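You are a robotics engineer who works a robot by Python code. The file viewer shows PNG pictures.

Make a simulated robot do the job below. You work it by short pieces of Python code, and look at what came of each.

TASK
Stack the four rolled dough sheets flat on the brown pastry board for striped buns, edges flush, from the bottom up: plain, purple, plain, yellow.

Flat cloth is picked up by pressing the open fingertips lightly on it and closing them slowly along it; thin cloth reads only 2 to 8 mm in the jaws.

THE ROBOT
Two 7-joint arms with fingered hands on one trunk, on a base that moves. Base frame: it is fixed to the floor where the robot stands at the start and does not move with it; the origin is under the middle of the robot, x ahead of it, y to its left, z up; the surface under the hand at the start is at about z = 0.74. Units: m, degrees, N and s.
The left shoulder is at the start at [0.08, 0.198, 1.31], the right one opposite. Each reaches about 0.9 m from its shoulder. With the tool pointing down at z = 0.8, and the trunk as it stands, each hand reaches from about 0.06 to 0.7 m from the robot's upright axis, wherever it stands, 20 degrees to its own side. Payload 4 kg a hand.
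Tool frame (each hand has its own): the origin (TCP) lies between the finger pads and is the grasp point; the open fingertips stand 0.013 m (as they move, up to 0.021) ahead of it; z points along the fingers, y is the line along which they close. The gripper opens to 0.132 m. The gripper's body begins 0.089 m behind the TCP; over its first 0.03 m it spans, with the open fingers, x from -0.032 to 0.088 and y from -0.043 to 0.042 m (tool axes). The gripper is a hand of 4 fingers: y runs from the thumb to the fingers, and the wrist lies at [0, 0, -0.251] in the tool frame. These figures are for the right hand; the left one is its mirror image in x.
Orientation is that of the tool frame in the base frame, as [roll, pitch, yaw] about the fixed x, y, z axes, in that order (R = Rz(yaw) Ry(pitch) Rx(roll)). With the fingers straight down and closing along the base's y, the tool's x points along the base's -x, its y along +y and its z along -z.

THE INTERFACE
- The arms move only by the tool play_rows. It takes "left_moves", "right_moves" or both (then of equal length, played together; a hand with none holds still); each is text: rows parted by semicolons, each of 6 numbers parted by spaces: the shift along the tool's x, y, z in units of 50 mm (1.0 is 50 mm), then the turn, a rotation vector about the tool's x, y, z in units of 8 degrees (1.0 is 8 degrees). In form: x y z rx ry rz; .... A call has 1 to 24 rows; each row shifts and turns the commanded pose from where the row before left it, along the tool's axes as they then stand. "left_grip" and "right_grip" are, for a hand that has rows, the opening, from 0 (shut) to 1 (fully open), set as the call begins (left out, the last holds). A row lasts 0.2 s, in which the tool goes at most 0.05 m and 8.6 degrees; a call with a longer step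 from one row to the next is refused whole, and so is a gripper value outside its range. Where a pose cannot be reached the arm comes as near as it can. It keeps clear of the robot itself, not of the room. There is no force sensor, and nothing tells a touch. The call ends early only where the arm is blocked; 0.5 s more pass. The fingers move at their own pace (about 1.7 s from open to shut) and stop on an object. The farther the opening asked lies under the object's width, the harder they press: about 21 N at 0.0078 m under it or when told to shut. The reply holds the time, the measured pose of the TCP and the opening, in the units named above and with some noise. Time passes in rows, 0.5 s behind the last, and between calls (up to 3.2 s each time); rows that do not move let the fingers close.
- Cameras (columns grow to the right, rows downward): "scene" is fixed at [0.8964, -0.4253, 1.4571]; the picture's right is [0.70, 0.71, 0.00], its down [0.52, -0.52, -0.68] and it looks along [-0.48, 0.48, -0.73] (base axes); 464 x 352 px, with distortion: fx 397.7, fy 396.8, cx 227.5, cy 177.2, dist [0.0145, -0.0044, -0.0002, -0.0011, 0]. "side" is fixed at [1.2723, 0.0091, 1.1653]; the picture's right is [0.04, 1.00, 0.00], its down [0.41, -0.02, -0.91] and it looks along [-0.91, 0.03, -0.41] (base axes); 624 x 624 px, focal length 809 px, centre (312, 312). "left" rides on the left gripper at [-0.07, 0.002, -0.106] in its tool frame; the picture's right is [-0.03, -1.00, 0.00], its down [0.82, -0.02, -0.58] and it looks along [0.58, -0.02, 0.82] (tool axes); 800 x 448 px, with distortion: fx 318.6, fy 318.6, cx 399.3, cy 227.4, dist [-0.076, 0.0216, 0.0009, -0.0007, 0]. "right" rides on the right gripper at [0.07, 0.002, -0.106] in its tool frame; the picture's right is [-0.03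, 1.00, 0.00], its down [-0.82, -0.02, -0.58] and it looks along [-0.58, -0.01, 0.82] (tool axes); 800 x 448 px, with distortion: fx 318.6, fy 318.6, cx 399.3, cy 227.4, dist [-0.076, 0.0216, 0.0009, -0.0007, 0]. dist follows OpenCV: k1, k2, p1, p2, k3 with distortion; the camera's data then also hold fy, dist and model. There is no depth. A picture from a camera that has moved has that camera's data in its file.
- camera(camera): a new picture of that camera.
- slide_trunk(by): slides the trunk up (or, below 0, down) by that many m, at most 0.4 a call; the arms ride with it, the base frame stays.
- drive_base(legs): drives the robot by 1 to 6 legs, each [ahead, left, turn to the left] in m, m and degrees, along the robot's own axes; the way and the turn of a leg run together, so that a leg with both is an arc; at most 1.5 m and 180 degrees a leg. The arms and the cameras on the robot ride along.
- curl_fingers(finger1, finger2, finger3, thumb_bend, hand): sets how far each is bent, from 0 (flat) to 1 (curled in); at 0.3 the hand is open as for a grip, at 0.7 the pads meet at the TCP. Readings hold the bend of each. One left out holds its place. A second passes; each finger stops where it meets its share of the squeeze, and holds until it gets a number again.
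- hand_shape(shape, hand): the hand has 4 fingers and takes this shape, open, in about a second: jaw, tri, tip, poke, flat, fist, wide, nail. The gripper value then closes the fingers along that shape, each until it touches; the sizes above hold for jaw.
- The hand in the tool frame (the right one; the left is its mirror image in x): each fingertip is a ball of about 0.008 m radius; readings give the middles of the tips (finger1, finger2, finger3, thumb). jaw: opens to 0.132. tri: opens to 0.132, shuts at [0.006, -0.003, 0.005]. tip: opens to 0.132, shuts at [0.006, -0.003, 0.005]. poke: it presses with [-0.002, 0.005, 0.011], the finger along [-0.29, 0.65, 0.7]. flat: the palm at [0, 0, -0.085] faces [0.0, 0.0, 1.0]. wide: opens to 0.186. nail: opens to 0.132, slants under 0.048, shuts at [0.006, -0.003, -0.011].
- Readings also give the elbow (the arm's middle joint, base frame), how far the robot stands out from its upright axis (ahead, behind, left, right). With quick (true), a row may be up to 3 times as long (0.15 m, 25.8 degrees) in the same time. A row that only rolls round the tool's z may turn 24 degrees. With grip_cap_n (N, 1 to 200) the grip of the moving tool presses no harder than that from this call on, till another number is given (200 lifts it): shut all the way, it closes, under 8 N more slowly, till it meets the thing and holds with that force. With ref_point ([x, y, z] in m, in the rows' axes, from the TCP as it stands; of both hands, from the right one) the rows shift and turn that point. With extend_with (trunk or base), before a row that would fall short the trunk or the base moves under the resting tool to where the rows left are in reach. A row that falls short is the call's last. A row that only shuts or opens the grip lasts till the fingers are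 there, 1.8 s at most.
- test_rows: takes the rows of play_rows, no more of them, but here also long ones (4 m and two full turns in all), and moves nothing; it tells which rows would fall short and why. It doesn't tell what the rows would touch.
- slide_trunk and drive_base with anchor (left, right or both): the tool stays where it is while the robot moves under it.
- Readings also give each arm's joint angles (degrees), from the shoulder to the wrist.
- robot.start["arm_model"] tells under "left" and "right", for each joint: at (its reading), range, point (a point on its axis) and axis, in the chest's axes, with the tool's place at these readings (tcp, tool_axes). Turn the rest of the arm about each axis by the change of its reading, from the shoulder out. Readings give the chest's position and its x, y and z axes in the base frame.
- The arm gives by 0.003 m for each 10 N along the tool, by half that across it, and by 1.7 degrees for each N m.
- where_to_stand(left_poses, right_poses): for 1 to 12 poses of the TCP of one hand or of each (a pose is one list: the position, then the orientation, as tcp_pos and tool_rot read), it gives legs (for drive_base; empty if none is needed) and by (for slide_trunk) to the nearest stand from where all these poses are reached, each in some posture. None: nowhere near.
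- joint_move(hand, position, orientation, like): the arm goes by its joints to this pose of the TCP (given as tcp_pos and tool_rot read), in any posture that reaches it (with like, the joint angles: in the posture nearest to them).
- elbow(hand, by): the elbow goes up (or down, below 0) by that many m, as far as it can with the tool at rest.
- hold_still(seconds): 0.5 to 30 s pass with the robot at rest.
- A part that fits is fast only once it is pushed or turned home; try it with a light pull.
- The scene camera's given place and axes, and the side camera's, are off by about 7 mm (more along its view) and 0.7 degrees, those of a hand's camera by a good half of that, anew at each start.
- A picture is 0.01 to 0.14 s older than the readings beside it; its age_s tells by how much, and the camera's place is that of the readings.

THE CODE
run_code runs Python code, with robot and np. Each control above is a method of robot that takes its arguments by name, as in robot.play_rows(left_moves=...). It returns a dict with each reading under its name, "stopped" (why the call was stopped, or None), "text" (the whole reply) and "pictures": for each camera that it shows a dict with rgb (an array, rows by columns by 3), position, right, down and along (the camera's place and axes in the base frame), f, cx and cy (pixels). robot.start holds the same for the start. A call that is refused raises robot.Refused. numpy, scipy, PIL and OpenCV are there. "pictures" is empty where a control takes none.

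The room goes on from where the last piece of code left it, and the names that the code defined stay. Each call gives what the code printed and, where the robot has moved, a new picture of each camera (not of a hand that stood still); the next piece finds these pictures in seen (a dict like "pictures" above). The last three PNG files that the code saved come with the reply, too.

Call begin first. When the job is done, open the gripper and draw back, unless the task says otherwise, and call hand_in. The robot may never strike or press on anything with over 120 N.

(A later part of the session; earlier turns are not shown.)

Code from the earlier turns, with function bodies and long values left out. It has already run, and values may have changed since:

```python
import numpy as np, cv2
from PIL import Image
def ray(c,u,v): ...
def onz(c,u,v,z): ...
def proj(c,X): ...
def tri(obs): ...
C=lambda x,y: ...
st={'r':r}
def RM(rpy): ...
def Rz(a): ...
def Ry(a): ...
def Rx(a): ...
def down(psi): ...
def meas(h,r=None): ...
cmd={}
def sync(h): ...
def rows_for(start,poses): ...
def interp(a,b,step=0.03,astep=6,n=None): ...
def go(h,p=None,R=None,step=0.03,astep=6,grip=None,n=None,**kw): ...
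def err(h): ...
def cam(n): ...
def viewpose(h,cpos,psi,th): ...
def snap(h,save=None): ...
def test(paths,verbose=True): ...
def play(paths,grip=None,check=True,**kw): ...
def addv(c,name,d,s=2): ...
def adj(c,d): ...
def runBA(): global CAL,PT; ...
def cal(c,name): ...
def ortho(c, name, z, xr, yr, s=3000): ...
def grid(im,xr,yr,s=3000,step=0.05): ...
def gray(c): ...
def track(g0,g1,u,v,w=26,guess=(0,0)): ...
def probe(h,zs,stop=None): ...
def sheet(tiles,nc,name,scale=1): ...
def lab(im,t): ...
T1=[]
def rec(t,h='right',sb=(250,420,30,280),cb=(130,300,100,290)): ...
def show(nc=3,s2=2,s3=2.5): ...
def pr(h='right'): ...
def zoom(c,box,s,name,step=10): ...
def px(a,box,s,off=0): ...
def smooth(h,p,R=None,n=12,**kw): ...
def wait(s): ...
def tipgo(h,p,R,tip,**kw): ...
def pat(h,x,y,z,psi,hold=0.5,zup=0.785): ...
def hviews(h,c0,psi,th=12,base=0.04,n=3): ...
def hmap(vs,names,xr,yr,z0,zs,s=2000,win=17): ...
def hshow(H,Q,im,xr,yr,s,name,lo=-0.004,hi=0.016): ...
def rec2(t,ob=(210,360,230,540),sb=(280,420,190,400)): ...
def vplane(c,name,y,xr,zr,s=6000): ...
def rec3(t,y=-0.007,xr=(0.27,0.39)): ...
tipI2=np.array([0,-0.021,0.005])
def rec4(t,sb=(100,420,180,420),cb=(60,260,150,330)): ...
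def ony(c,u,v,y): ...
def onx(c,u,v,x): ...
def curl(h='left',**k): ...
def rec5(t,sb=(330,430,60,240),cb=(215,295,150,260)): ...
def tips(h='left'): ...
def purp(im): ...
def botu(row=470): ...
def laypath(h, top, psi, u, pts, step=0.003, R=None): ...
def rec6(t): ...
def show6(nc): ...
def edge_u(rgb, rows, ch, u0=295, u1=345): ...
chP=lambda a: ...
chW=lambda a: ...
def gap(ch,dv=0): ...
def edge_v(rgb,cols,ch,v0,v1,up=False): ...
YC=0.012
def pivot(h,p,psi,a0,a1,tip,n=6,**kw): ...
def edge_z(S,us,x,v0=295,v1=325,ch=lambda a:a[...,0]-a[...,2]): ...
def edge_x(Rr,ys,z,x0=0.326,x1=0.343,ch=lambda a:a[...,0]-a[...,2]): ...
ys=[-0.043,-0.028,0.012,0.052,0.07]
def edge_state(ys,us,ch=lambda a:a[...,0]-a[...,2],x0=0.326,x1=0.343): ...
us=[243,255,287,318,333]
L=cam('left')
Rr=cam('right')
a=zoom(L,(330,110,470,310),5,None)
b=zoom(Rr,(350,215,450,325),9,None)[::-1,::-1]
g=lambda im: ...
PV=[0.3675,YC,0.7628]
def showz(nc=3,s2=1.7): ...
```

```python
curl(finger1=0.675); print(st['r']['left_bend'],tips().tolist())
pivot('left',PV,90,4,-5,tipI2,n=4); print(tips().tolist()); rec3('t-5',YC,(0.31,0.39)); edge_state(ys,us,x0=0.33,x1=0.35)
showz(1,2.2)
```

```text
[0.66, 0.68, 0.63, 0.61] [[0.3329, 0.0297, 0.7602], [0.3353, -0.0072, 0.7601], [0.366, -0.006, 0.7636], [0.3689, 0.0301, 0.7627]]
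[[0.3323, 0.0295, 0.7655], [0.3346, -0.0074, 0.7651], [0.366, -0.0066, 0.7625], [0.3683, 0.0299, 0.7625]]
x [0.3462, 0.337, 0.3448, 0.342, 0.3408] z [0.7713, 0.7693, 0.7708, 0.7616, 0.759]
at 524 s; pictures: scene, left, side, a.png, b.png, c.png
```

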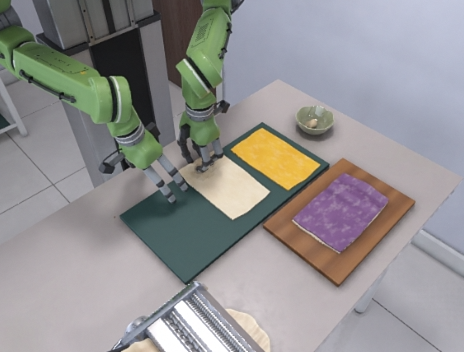

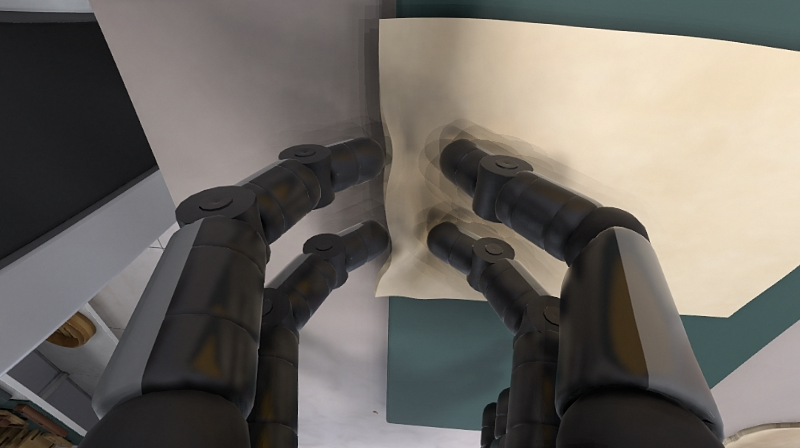

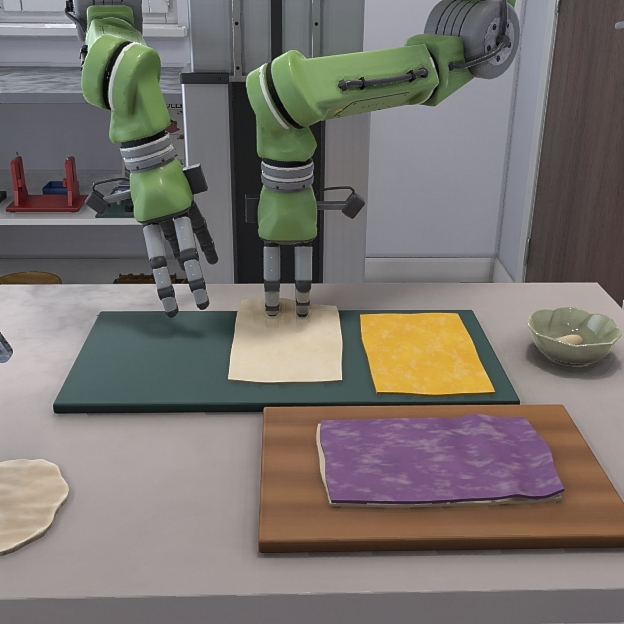

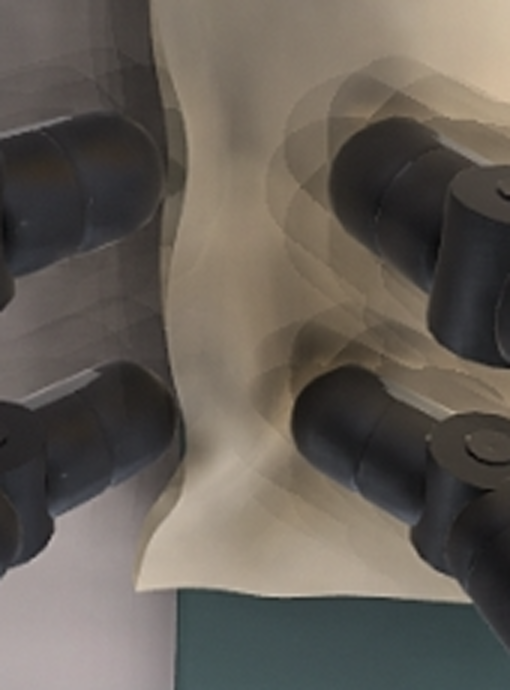

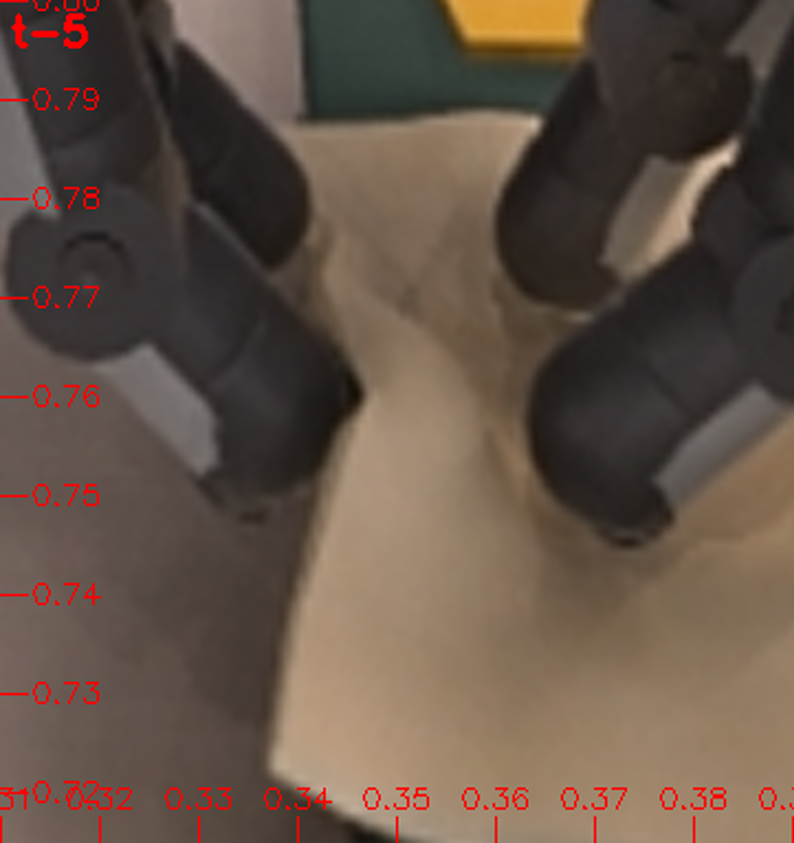

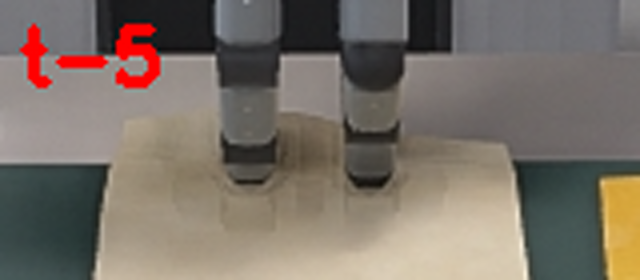

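```python
curl(finger1=0.62,finger2=0.62); print(st['r']['left_bend']); rec3('open',YC,(0.31,0.39)); edge_state(ys,us,x0=0.33,x1=0.35)
pivot('left',PV,90,-5,13,tipI2,n=5); print(tips().tolist()); rec3('t13',YC,(0.31,0.39)); edge_state(ys,us,x0=0.33,x1=0.35)
showz(2,2.2)
```

```text
[0.62, 0.63, 0.63, 0.61]
x [0.3364, 0.3368, 0.3368, 0.338, 0.337] z [0.7586, 0.7588, 0.7583, 0.758, 0.7571]
[[0.326, 0.0292, 0.7548], [0.3267, -0.0068, 0.7541], [0.3648, -0.0067, 0.7637], [0.3674, 0.0294, 0.7629]]
x [0.3368, 0.3368, 0.3368, 0.3392, 0.3388] z [0.7585, 0.7587, 0.758, 0.7601, 0.7589]
at 527 s; pictures: scene, left, side, a.png, b.png, c.png
```

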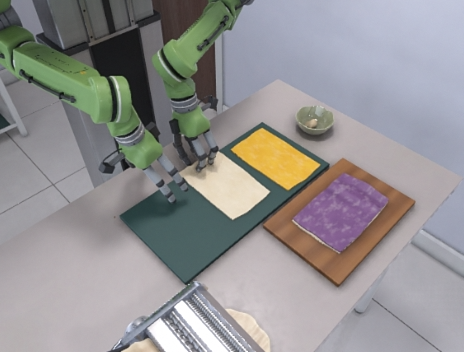

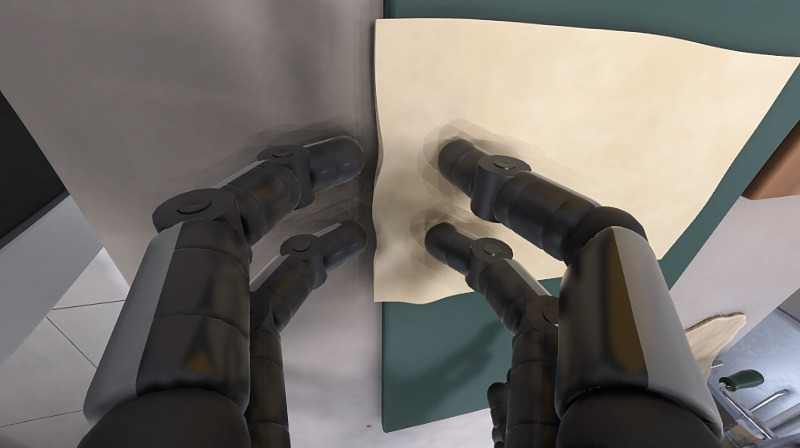

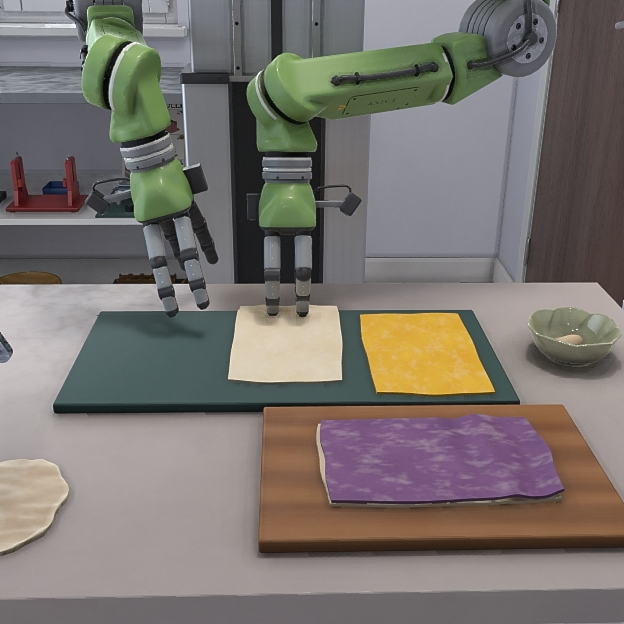

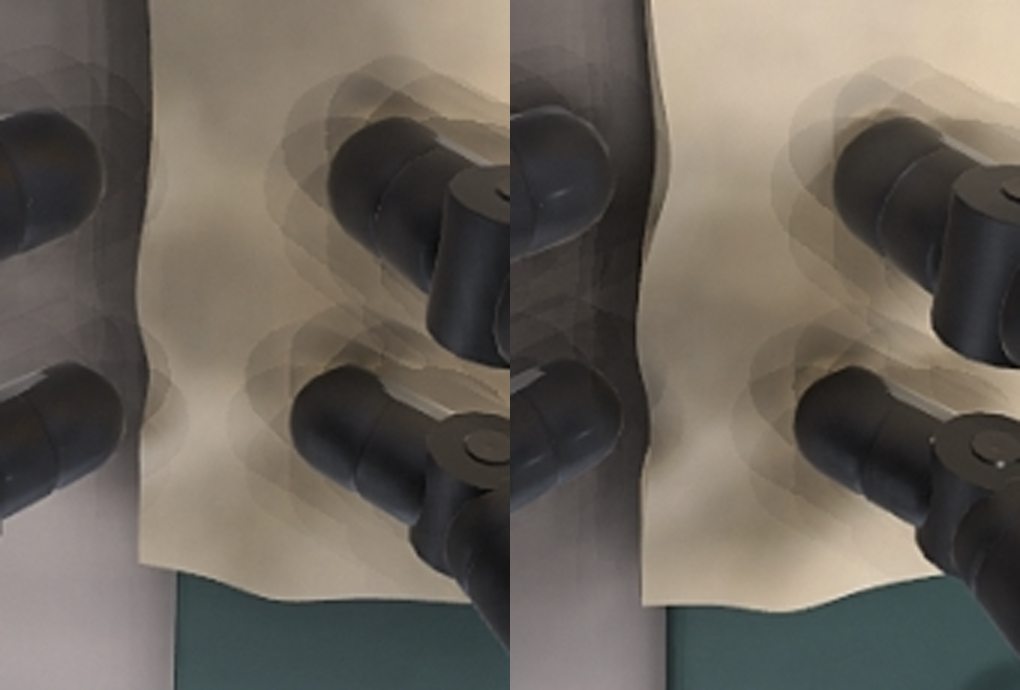

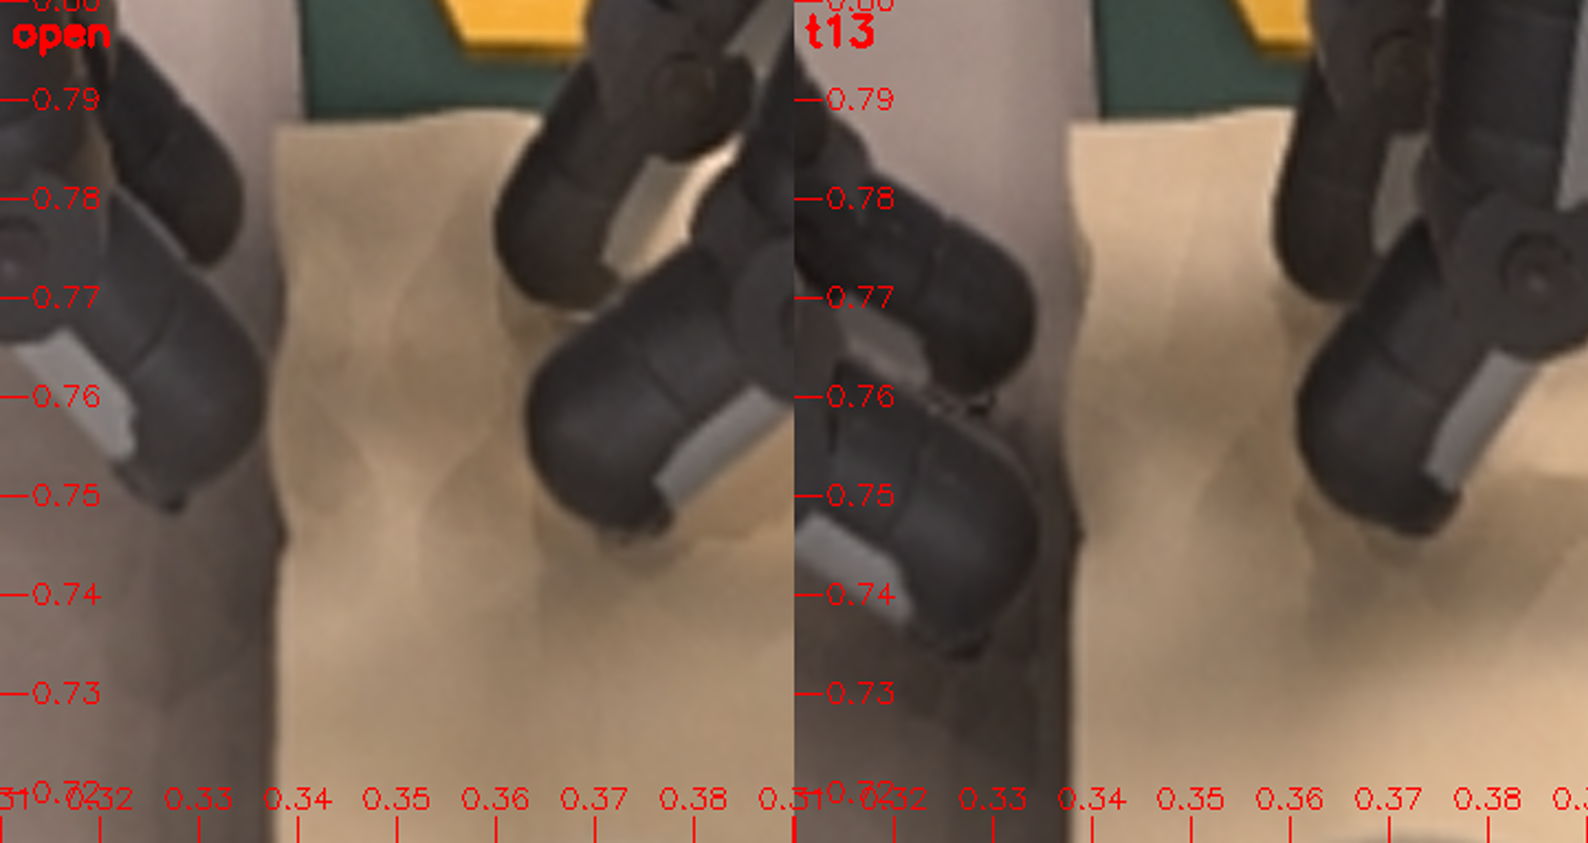

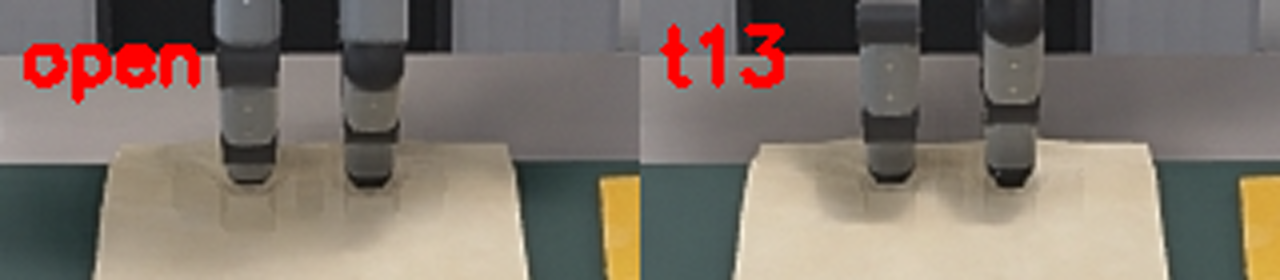

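```python
pivot('left',PV,90,13,4,tipI2,n=3)
R4=down(90)@Rx(4)
tipgo('left',[0.3615,YC,0.7632],R4,tipI2,step=0.002); print(tips().tolist()); edge_state(ys,us,x0=0.326,x1=0.345)
tipgo('left',[0.3615,YC,0.772],R4,tipI2,step=0.004)
curl(finger3=0.60,thumb_bend=0.60); curl(finger3=0.62,thumb_bend=0.625); pr('left'); edge_state(ys,us,x0=0.326,x1=0.345)
tipgo('left',[0.352,YC,0.770],R4,tipI2,step=0.005)
tipgo('left',[0.352,YC,0.7622],R4,tipI2,step=0.002); print(tips().tolist()); rec3('near',YC,(0.31,0.39)); edge_state(ys,us,x0=0.326,x1=0.342)
showz(1,2.2)
```

```text
[[0.3194, 0.0298, 0.7605], [0.32, -0.0062, 0.7597], [0.3628, -0.0059, 0.7631], [0.3623, 0.0303, 0.763]]
x [0.3358, 0.3358, 0.3356, 0.338, 0.3386] z [0.7581, 0.7586, 0.7577, 0.7595, 0.7588]
[0.3402 0.012  0.7755] 0.0271 [-1.2  0.4 -0.3] [[0.0212, 0.0208, -0.0217, -0.0205], [0.0046, 0.0056, 0.0047, 0.0038]]
x [0.3346, 0.3348, 0.3356, 0.339, 0.3386] z [0.7574, 0.7581, 0.7573, 0.7594, 0.7586]
[[0.3094, 0.0305, 0.7603], [0.31, -0.0055, 0.7594], [0.3514, -0.0054, 0.7631], [0.351, 0.0317, 0.764]]
x [0.3346, 0.335, 0.3356, 0.3388, 0.3388] z [0.7576, 0.7577, 0.7571, 0.7602, 0.759]
at 533 s; pictures: scene, left, side, a.png, b.png, c.png
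```

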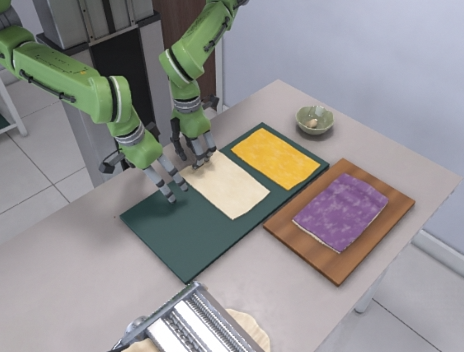

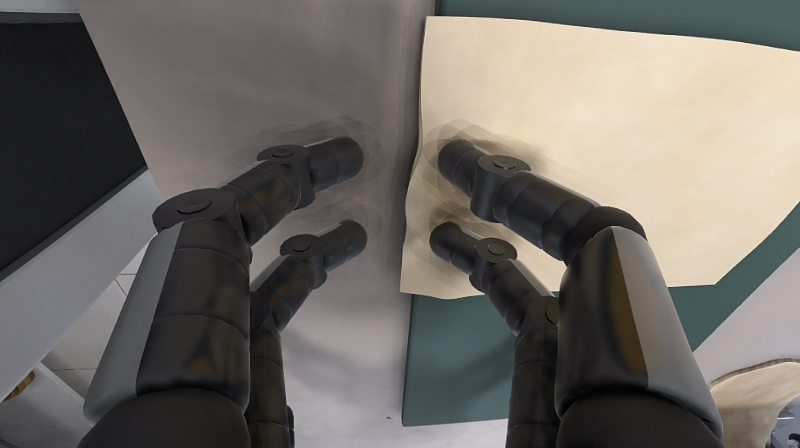

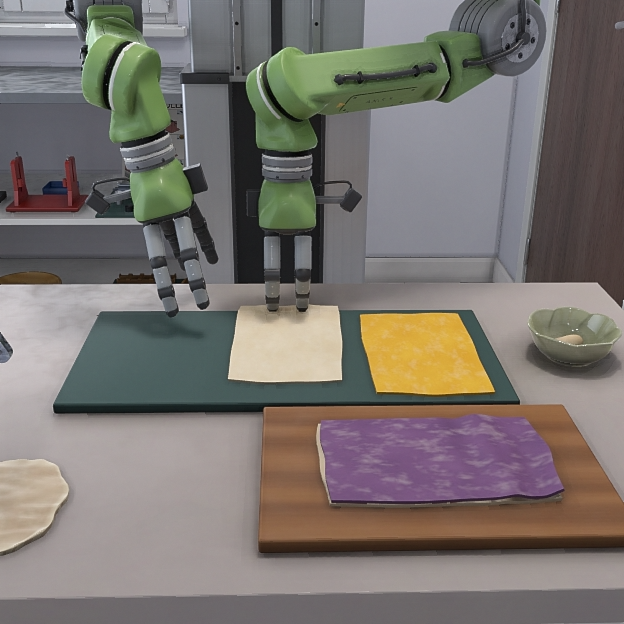

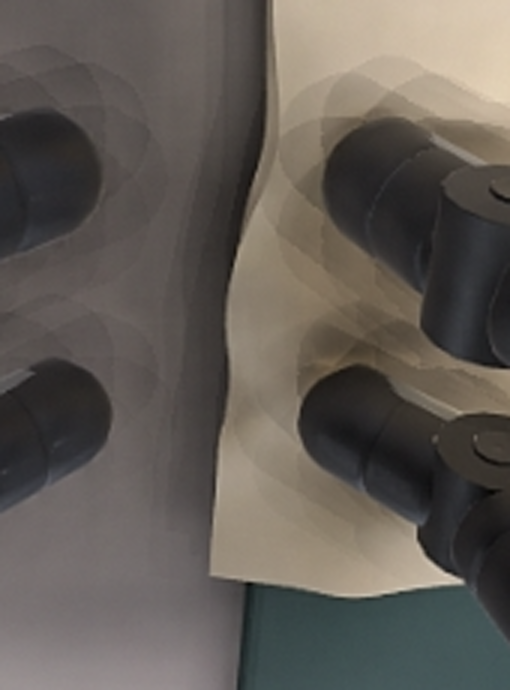

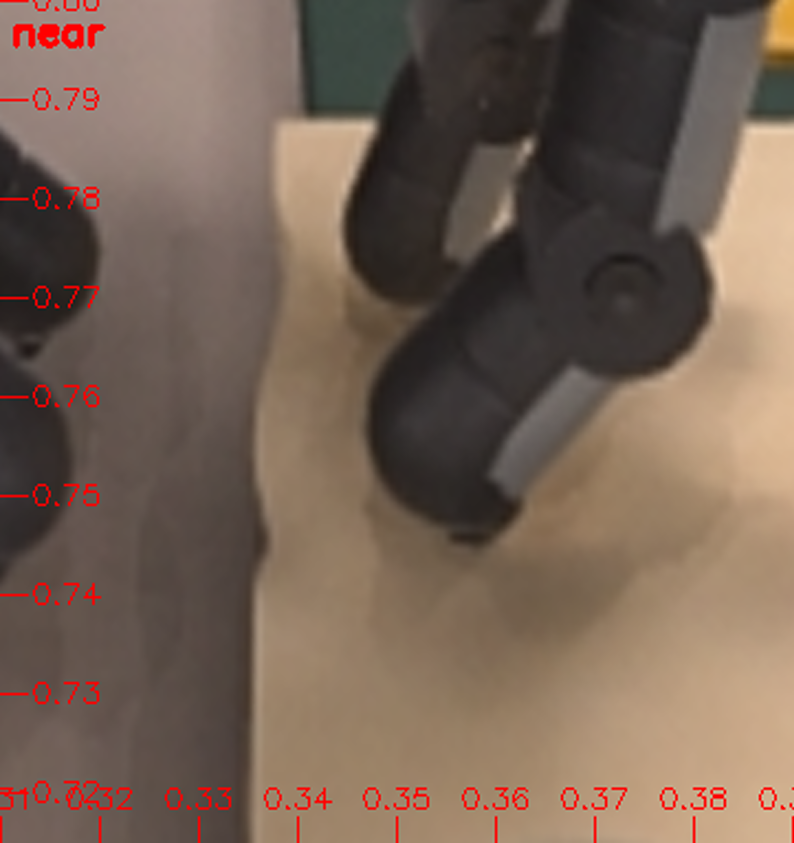

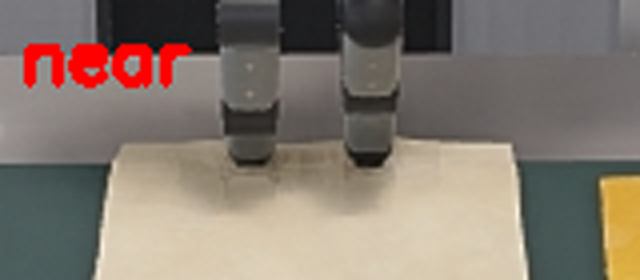

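```python
tipgo('left',[0.352,YC,0.772],R4,tipI2,step=0.004)
R0=down(90)@Rx(-3)
tipgo('left',[0.366,YC,0.772],R0,tipI2,step=0.006)
tipgo('left',[0.366,YC,0.7632],R0,tipI2,step=0.003)
tipgo('left',[0.359,YC,0.7632],R0,tipI2,step=0.002); print(tips().tolist())
tipgo('left',[0.359,YC,0.775],R0,tipI2,step=0.004)
edge_state(ys,us,x0=0.324,x1=0.342)
tipgo('left',[0.345,YC,0.80],R0,tipI2,step=0.01)
curl(finger3=0.15,thumb_bend=0.15); wait(1.5); print(st['r']['left_bend'],st['r']['left_fingertips'])
tO=np.array([0,0.0212,0.005])
for a in (0,15,22,27,32,38):
    R_=down(90)@Rx(a); ok,t=test({'left':interp(cmd['left'],(np.array([0.326,YC,0.753])-R_@tO,R_))},False); print(a,ok)
```

```text
[[0.3193, 0.0307, 0.767], [0.3198, -0.0053, 0.7662], [0.3637, -0.0047, 0.7644], [0.361, 0.032, 0.7658]]
x [0.332, 0.3324, 0.3336, 0.337, 0.3368] z [0.7565, 0.7574, 0.7565, 0.7583, 0.757]
[0.62, 0.62, 0.35, 0.37] [[-0.0179, 0.0212, 0.0046], [0.0181, 0.0208, 0.0056], [0.0181, -0.0654, 0.0063], [-0.0178, -0.0709, 0.0039]]
0 True
15 True
22 True
27 True
32 True
38 True
at 542 s; pictures: scene, left, side
```

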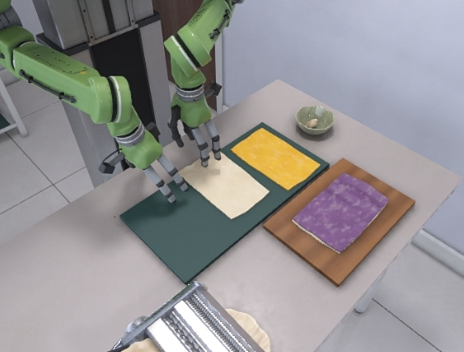

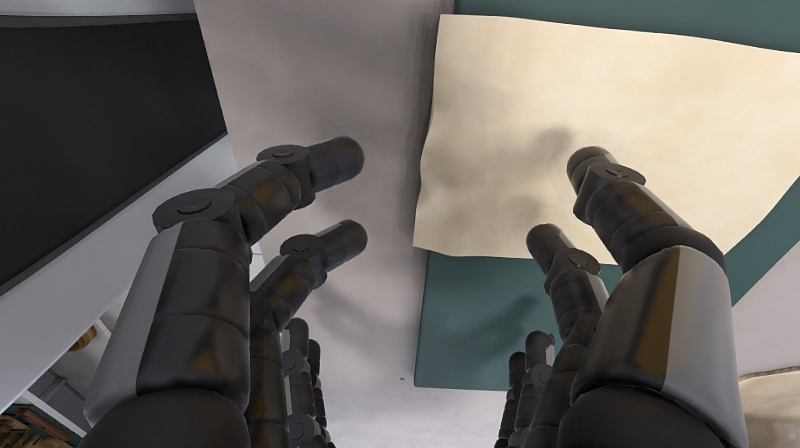

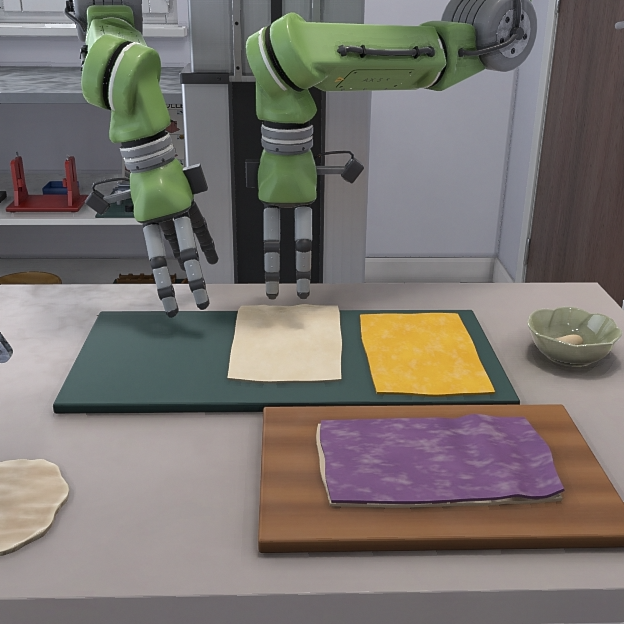

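```python
curl(finger3=0.17,thumb_bend=0.17); wait(1.0); print(st['r']['left_bend'],st['r']['left_fingertips'])
PS=91.5
Ra=down(PS)@Rx(6)
tipgo('left',[0.320,YC,0.775],Ra,tO,step=0.008); print(tips().tolist())
L=cam('left'); xr=(0.30,0.56); yr=(-0.09,0.12)
Image.fromarray(grid(ortho(L,'left',0.757,xr,yr,4000),xr,yr,4000)).save('a.png')
```

```text
[0.62, 0.62, 0.22, 0.34] [[-0.0179, 0.0212, 0.0046], [0.0181, 0.0208, 0.0056], [0.018, -0.0829, -0.0001], [-0.0178, -0.0798, 0.0025]]
[[0.3189, 0.0299, 0.7745], [0.3204, -0.0061, 0.7737], [0.4276, -0.0027, 0.792], [0.4191, 0.0328, 0.7872]]
at 545 s; pictures: scene, left, side, a.png
```

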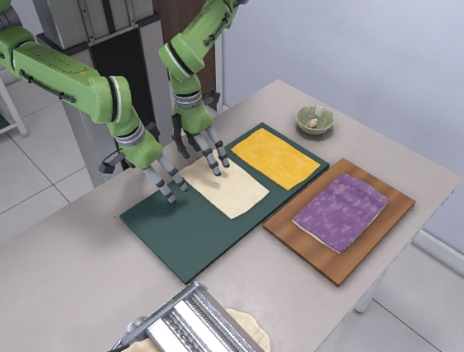

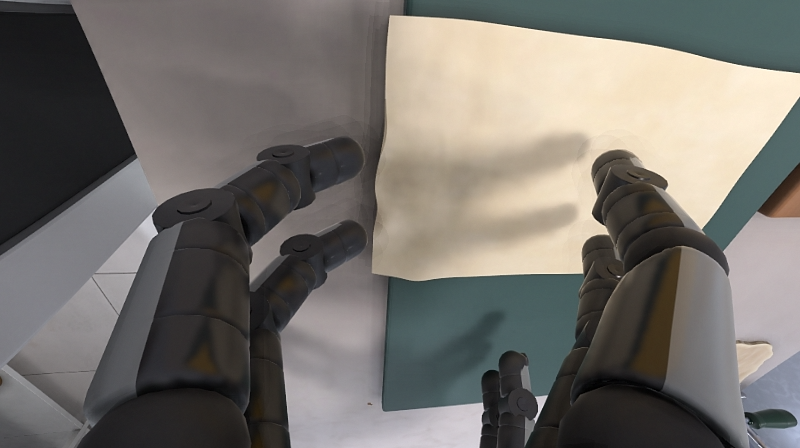

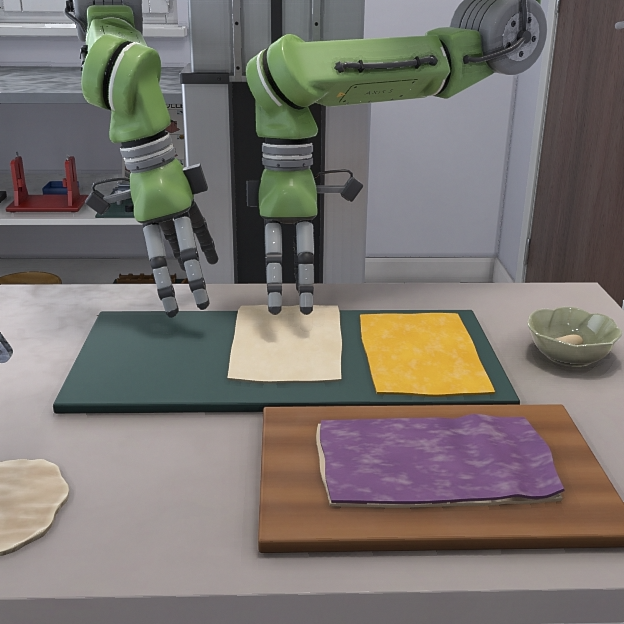

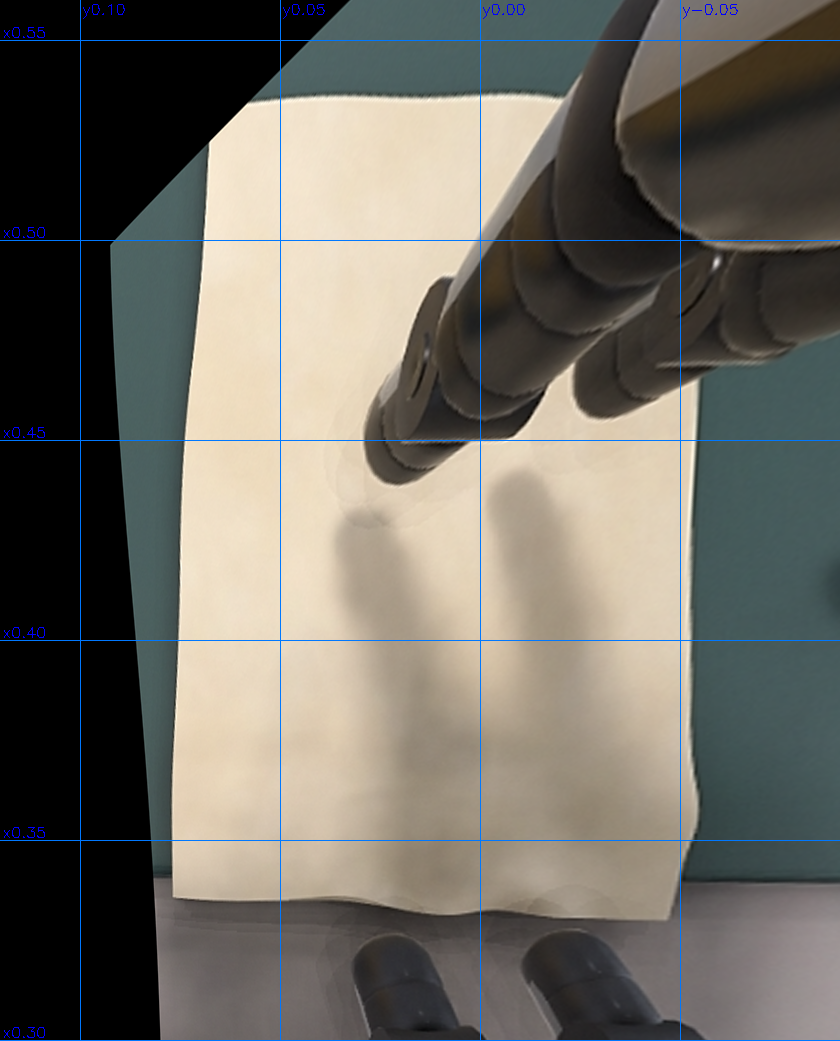

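```python
PS=87.5; YC=0.0135
Ra=down(PS)@Rx(6)
tipgo('left',[0.366,YC-0.001,0.775],Ra,tO,step=0.012)
tipgo('left',[0.366,YC-0.001,0.7638],Ra,tO,step=0.003); print(tips().tolist())
tipgo('left',[0.358,YC-0.001,0.7638],Ra,tO,step=0.002); print(tips().tolist())
tipgo('left',[0.358,YC-0.001,0.775],Ra,tO,step=0.004)
tipgo('left',[0.314,YC,0.775],Ra,tO,step=0.012)
edge_state(ys,us,x0=0.321,x1=0.339)
L=cam('left'); xr=(0.30,0.56); yr=(-0.09,0.12)
Image.fromarray(grid(ortho(L,'left',0.757,xr,yr,4000),xr,yr,4000)).save('a.png'); print(tips().tolist(),st['r']['left_bend'])
```

```text
[[0.3671, 0.0317, 0.7635], [0.3663, -0.0043, 0.7625], [0.4734, -0.0081, 0.7808], [0.4672, 0.0279, 0.7762]]
[[0.3601, 0.0307, 0.7621], [0.359, -0.005, 0.7622], [0.4647, -0.0086, 0.7802], [0.4585, 0.0274, 0.7756]]
x [0.328, 0.328, 0.3296, 0.3318, 0.3312] z [0.7533, 0.7538, 0.7549, 0.7567, 0.7552]
[[0.3155, 0.0335, 0.7733], [0.3139, -0.0029, 0.773], [0.4213, -0.007, 0.7916], [0.4152, 0.029, 0.7869]] [0.62, 0.62, 0.17, 0.34]
at 551 s; pictures: scene, left, side, a.png
```

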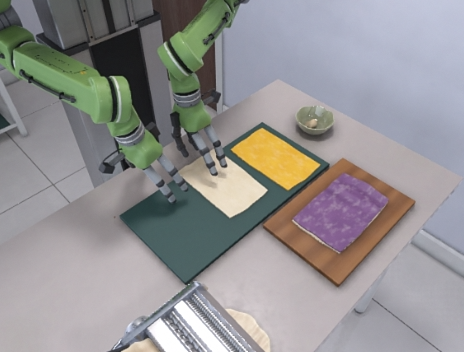

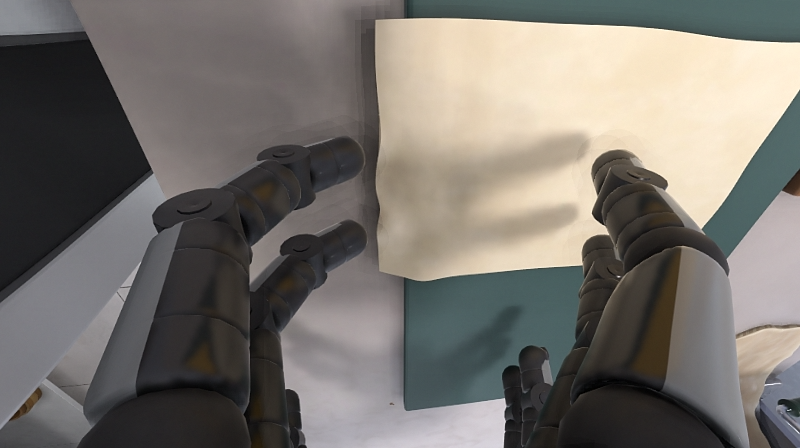

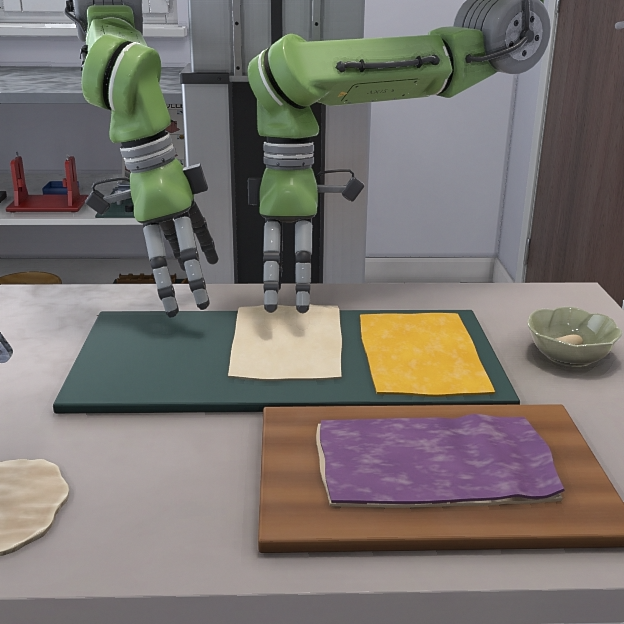

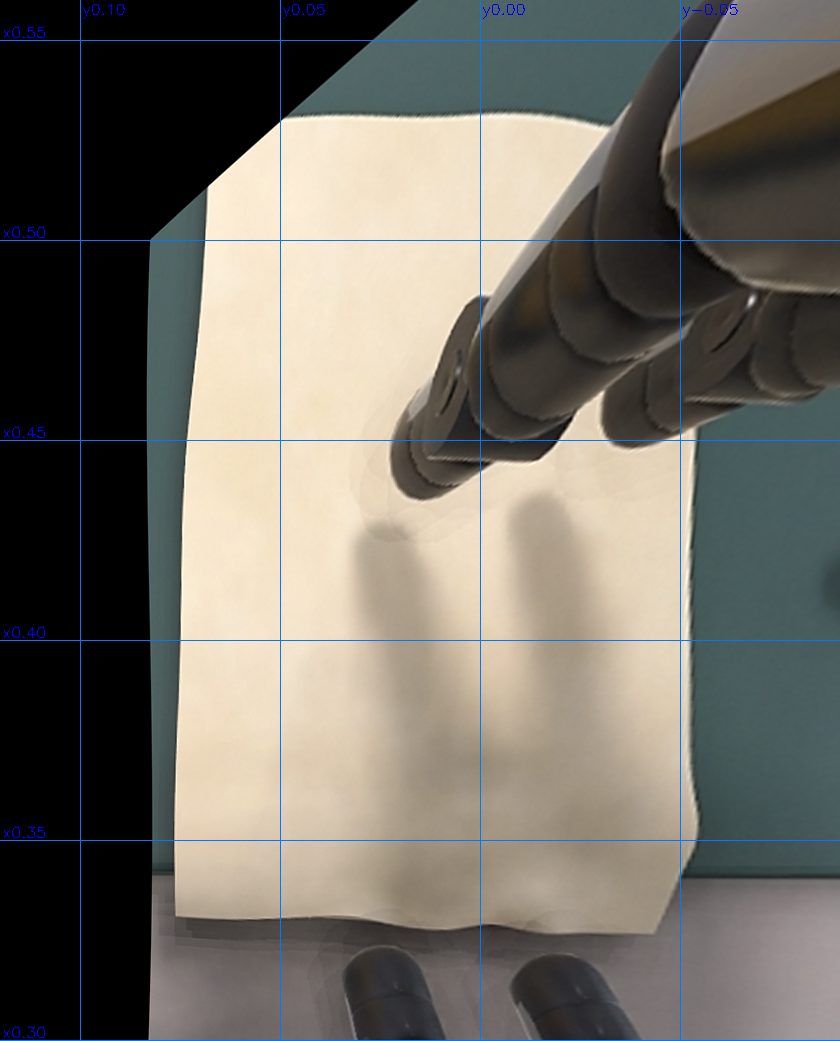

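```python
tipgo('left',[0.322,YC,0.785],Ra,tO,step=0.012)
curl(finger1=0.53,finger2=0.53); wait(0.7); ft=np.array(st['r']['left_fingertips']); print(st['r']['left_bend'],ft.tolist())
tO2=np.r_[0,ft[:2,1:].mean(0)]; PS=86
Ra=down(PS)@Rx(3.5)
tipgo('left',[0.314,YC,0.765],Ra,tO2,step=0.008)
tipgo('left',[0.314,YC,0.7532],Ra,tO2,step=0.003); print(tips().tolist())
tipgo('left',[0.3235,YC,0.7532],Ra,tO2,step=0.002); print(tips().tolist()); rec3('touch',YC,(0.31,0.39))
def roll(p0,p1,psi,a0,a1,tip,n,**kw):
    ps=[]
    for t in np.linspace(0,1,n+1)[1:]:
        R_=down(psi)@Rx(a0+(a1-a0)*t); ps.append((np.array(p0)*(1-t)+np.array(p1)*t-R_@tip,R_))
    return play({'left':ps},**kw)
roll([0.3235,YC,0.7532],[0.3265,YC,0.7535],PS,3.5,20,tO2,8); print(tips().tolist()); rec3('20',YC,(0.31,0.39))
roll([0.3265,YC,0.7535],[0.330,YC,0.7535],PS,20,37,tO2,8); print(tips().tolist()); rec3('37',YC,(0.31,0.39))
T1[:]=[cv2.resize(t[100:330,100:270],None,fx=3,fy=3,interpolation=cv2.INTER_CUBIC) for t in T1]; show(3,1.7,4)
```

```text
[0.53, 0.53, 0.17, 0.33] [[-0.0182, 0.0362, 0.0049], [0.0183, 0.0351, 0.0053], [0.0179, -0.0877, -0.0014], [-0.0178, -0.0798, 0.0025]]
[[0.3133, 0.033, 0.7522], [0.3111, -0.0028, 0.7509], [0.4338, -0.0112, 0.7664], [0.4286, 0.025, 0.7621]]
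[[0.3242, 0.031, 0.7534], [0.322, -0.0048, 0.7521], [0.4447, -0.0132, 0.7677], [0.4395, 0.023, 0.7633]]
[[0.3266, 0.0312, 0.7538], [0.3249, -0.0047, 0.7526], [0.4385, -0.012, 0.8019], [0.4347, 0.024, 0.7955]]
[[0.3304, 0.03, 0.752], [0.329, -0.0059, 0.751], [0.4226, -0.0121, 0.8321], [0.421, 0.0238, 0.8242]]
at 561 s; pictures: scene, left, side, a.png, b.png, c.png
```

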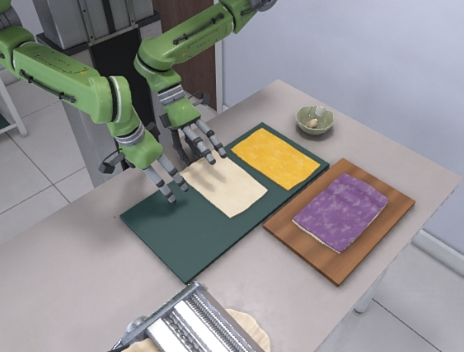

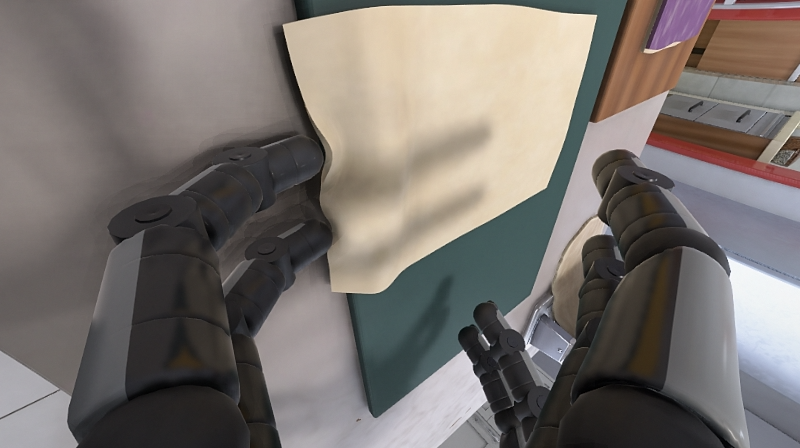

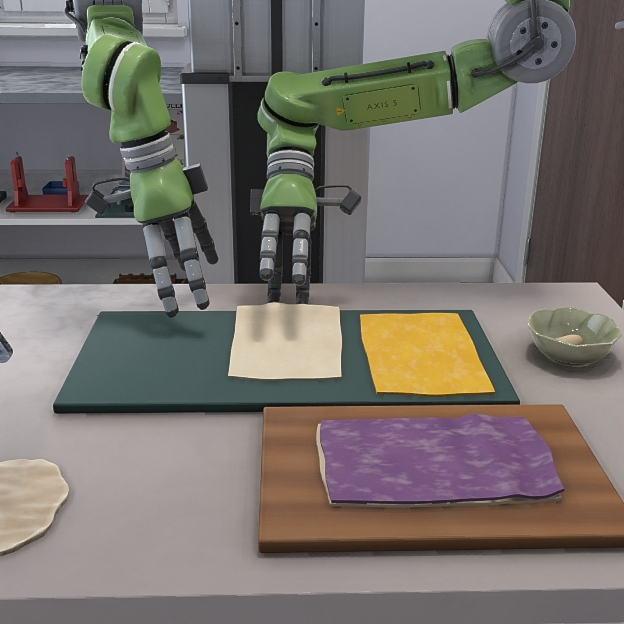

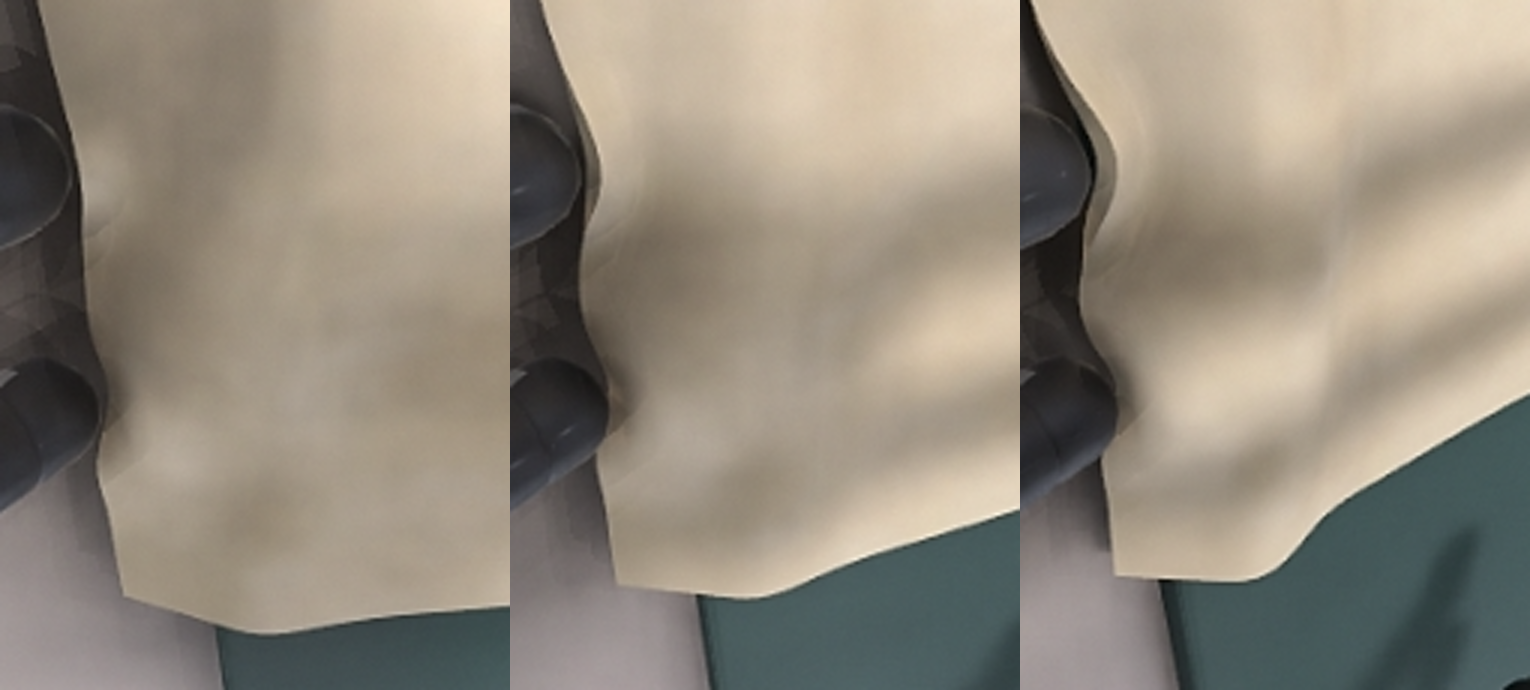

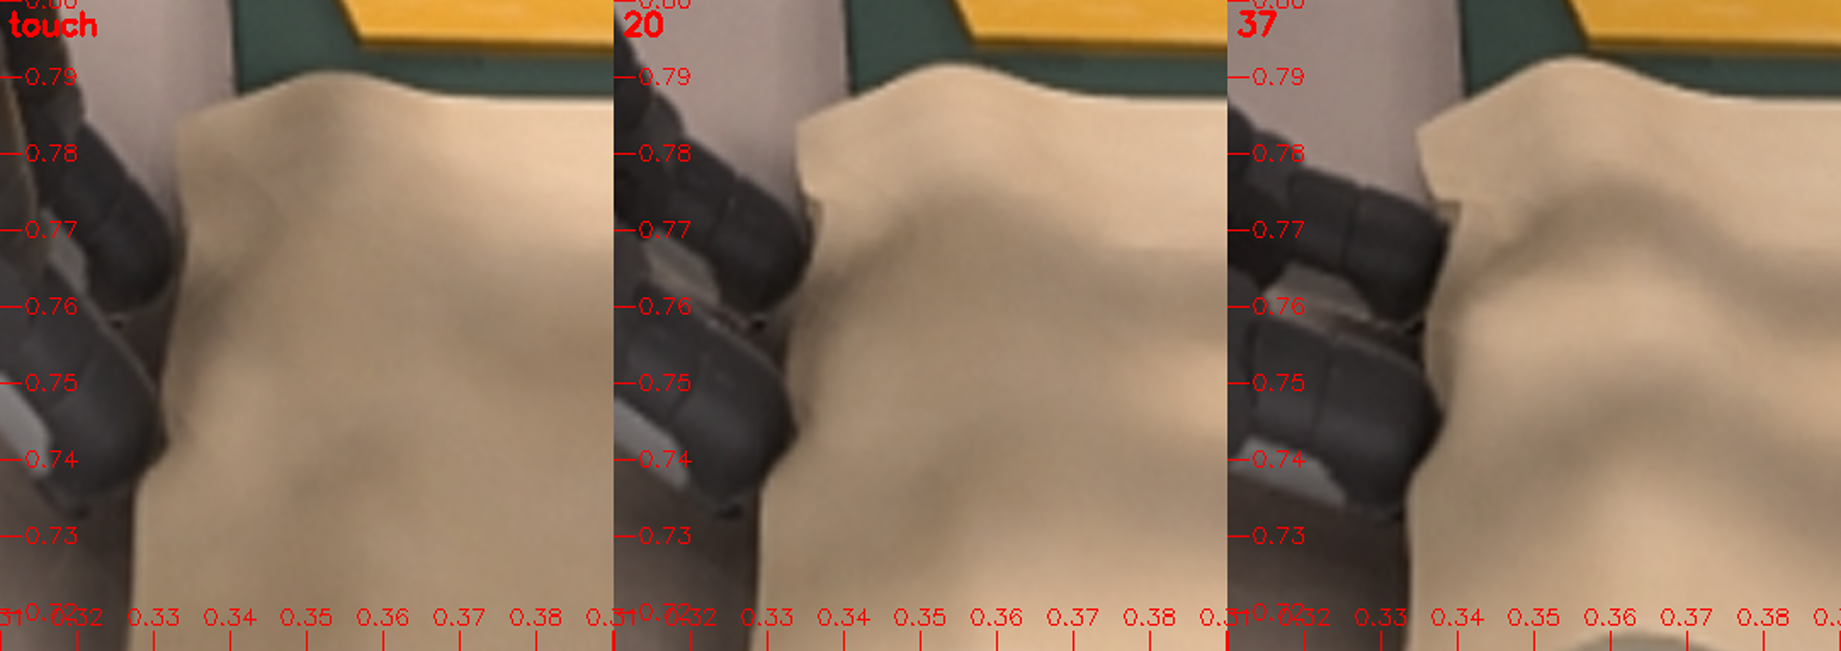

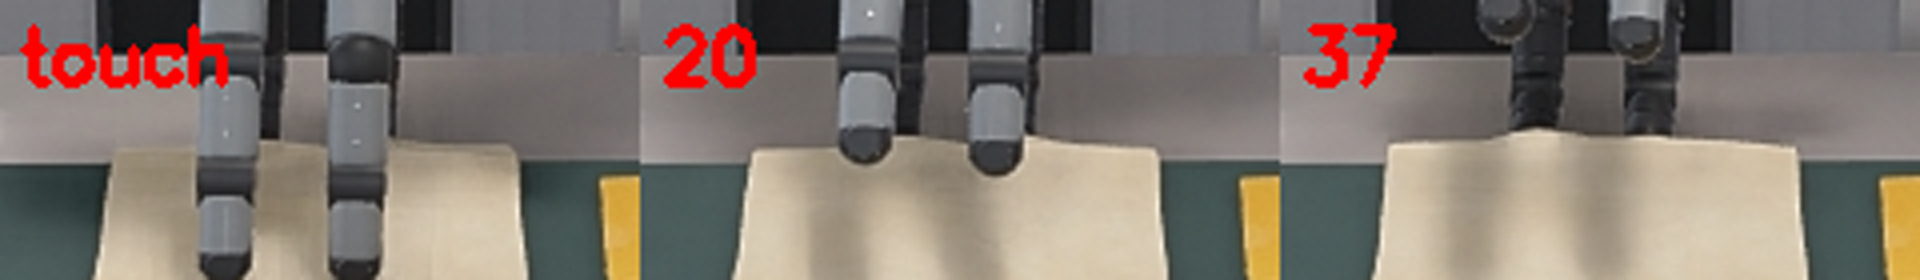

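```python
def rec7(t): rec3(t,YC,(0.31,0.40))
def show7(nc,s2=1.5): 
    T1[:]=[cv2.resize(t[100:330,70:240],None,fx=3,fy=3,interpolation=cv2.INTER_CUBIC) for t in T1]; show(nc,s2,4)
roll([0.330,YC,0.7535],[0.330,YC,0.761],PS,37,39,tO2,4); print(tips().tolist()); rec7('up7')
roll([0.330,YC,0.761],[0.3315,YC,0.769],PS,39,41,tO2,4); print(tips().tolist()); rec7('up15')
show7(2,2)
```

```text
[[0.3308, 0.0324, 0.7618], [0.3295, -0.0034, 0.7608], [0.421, -0.0094, 0.8443], [0.4195, 0.0265, 0.8364]]
[[0.3315, 0.0326, 0.7692], [0.3301, -0.0033, 0.7682], [0.4184, -0.0095, 0.8551], [0.4173, 0.0264, 0.8471]]
at 563 s; pictures: scene, left, side, a.png, b.png, c.png
```

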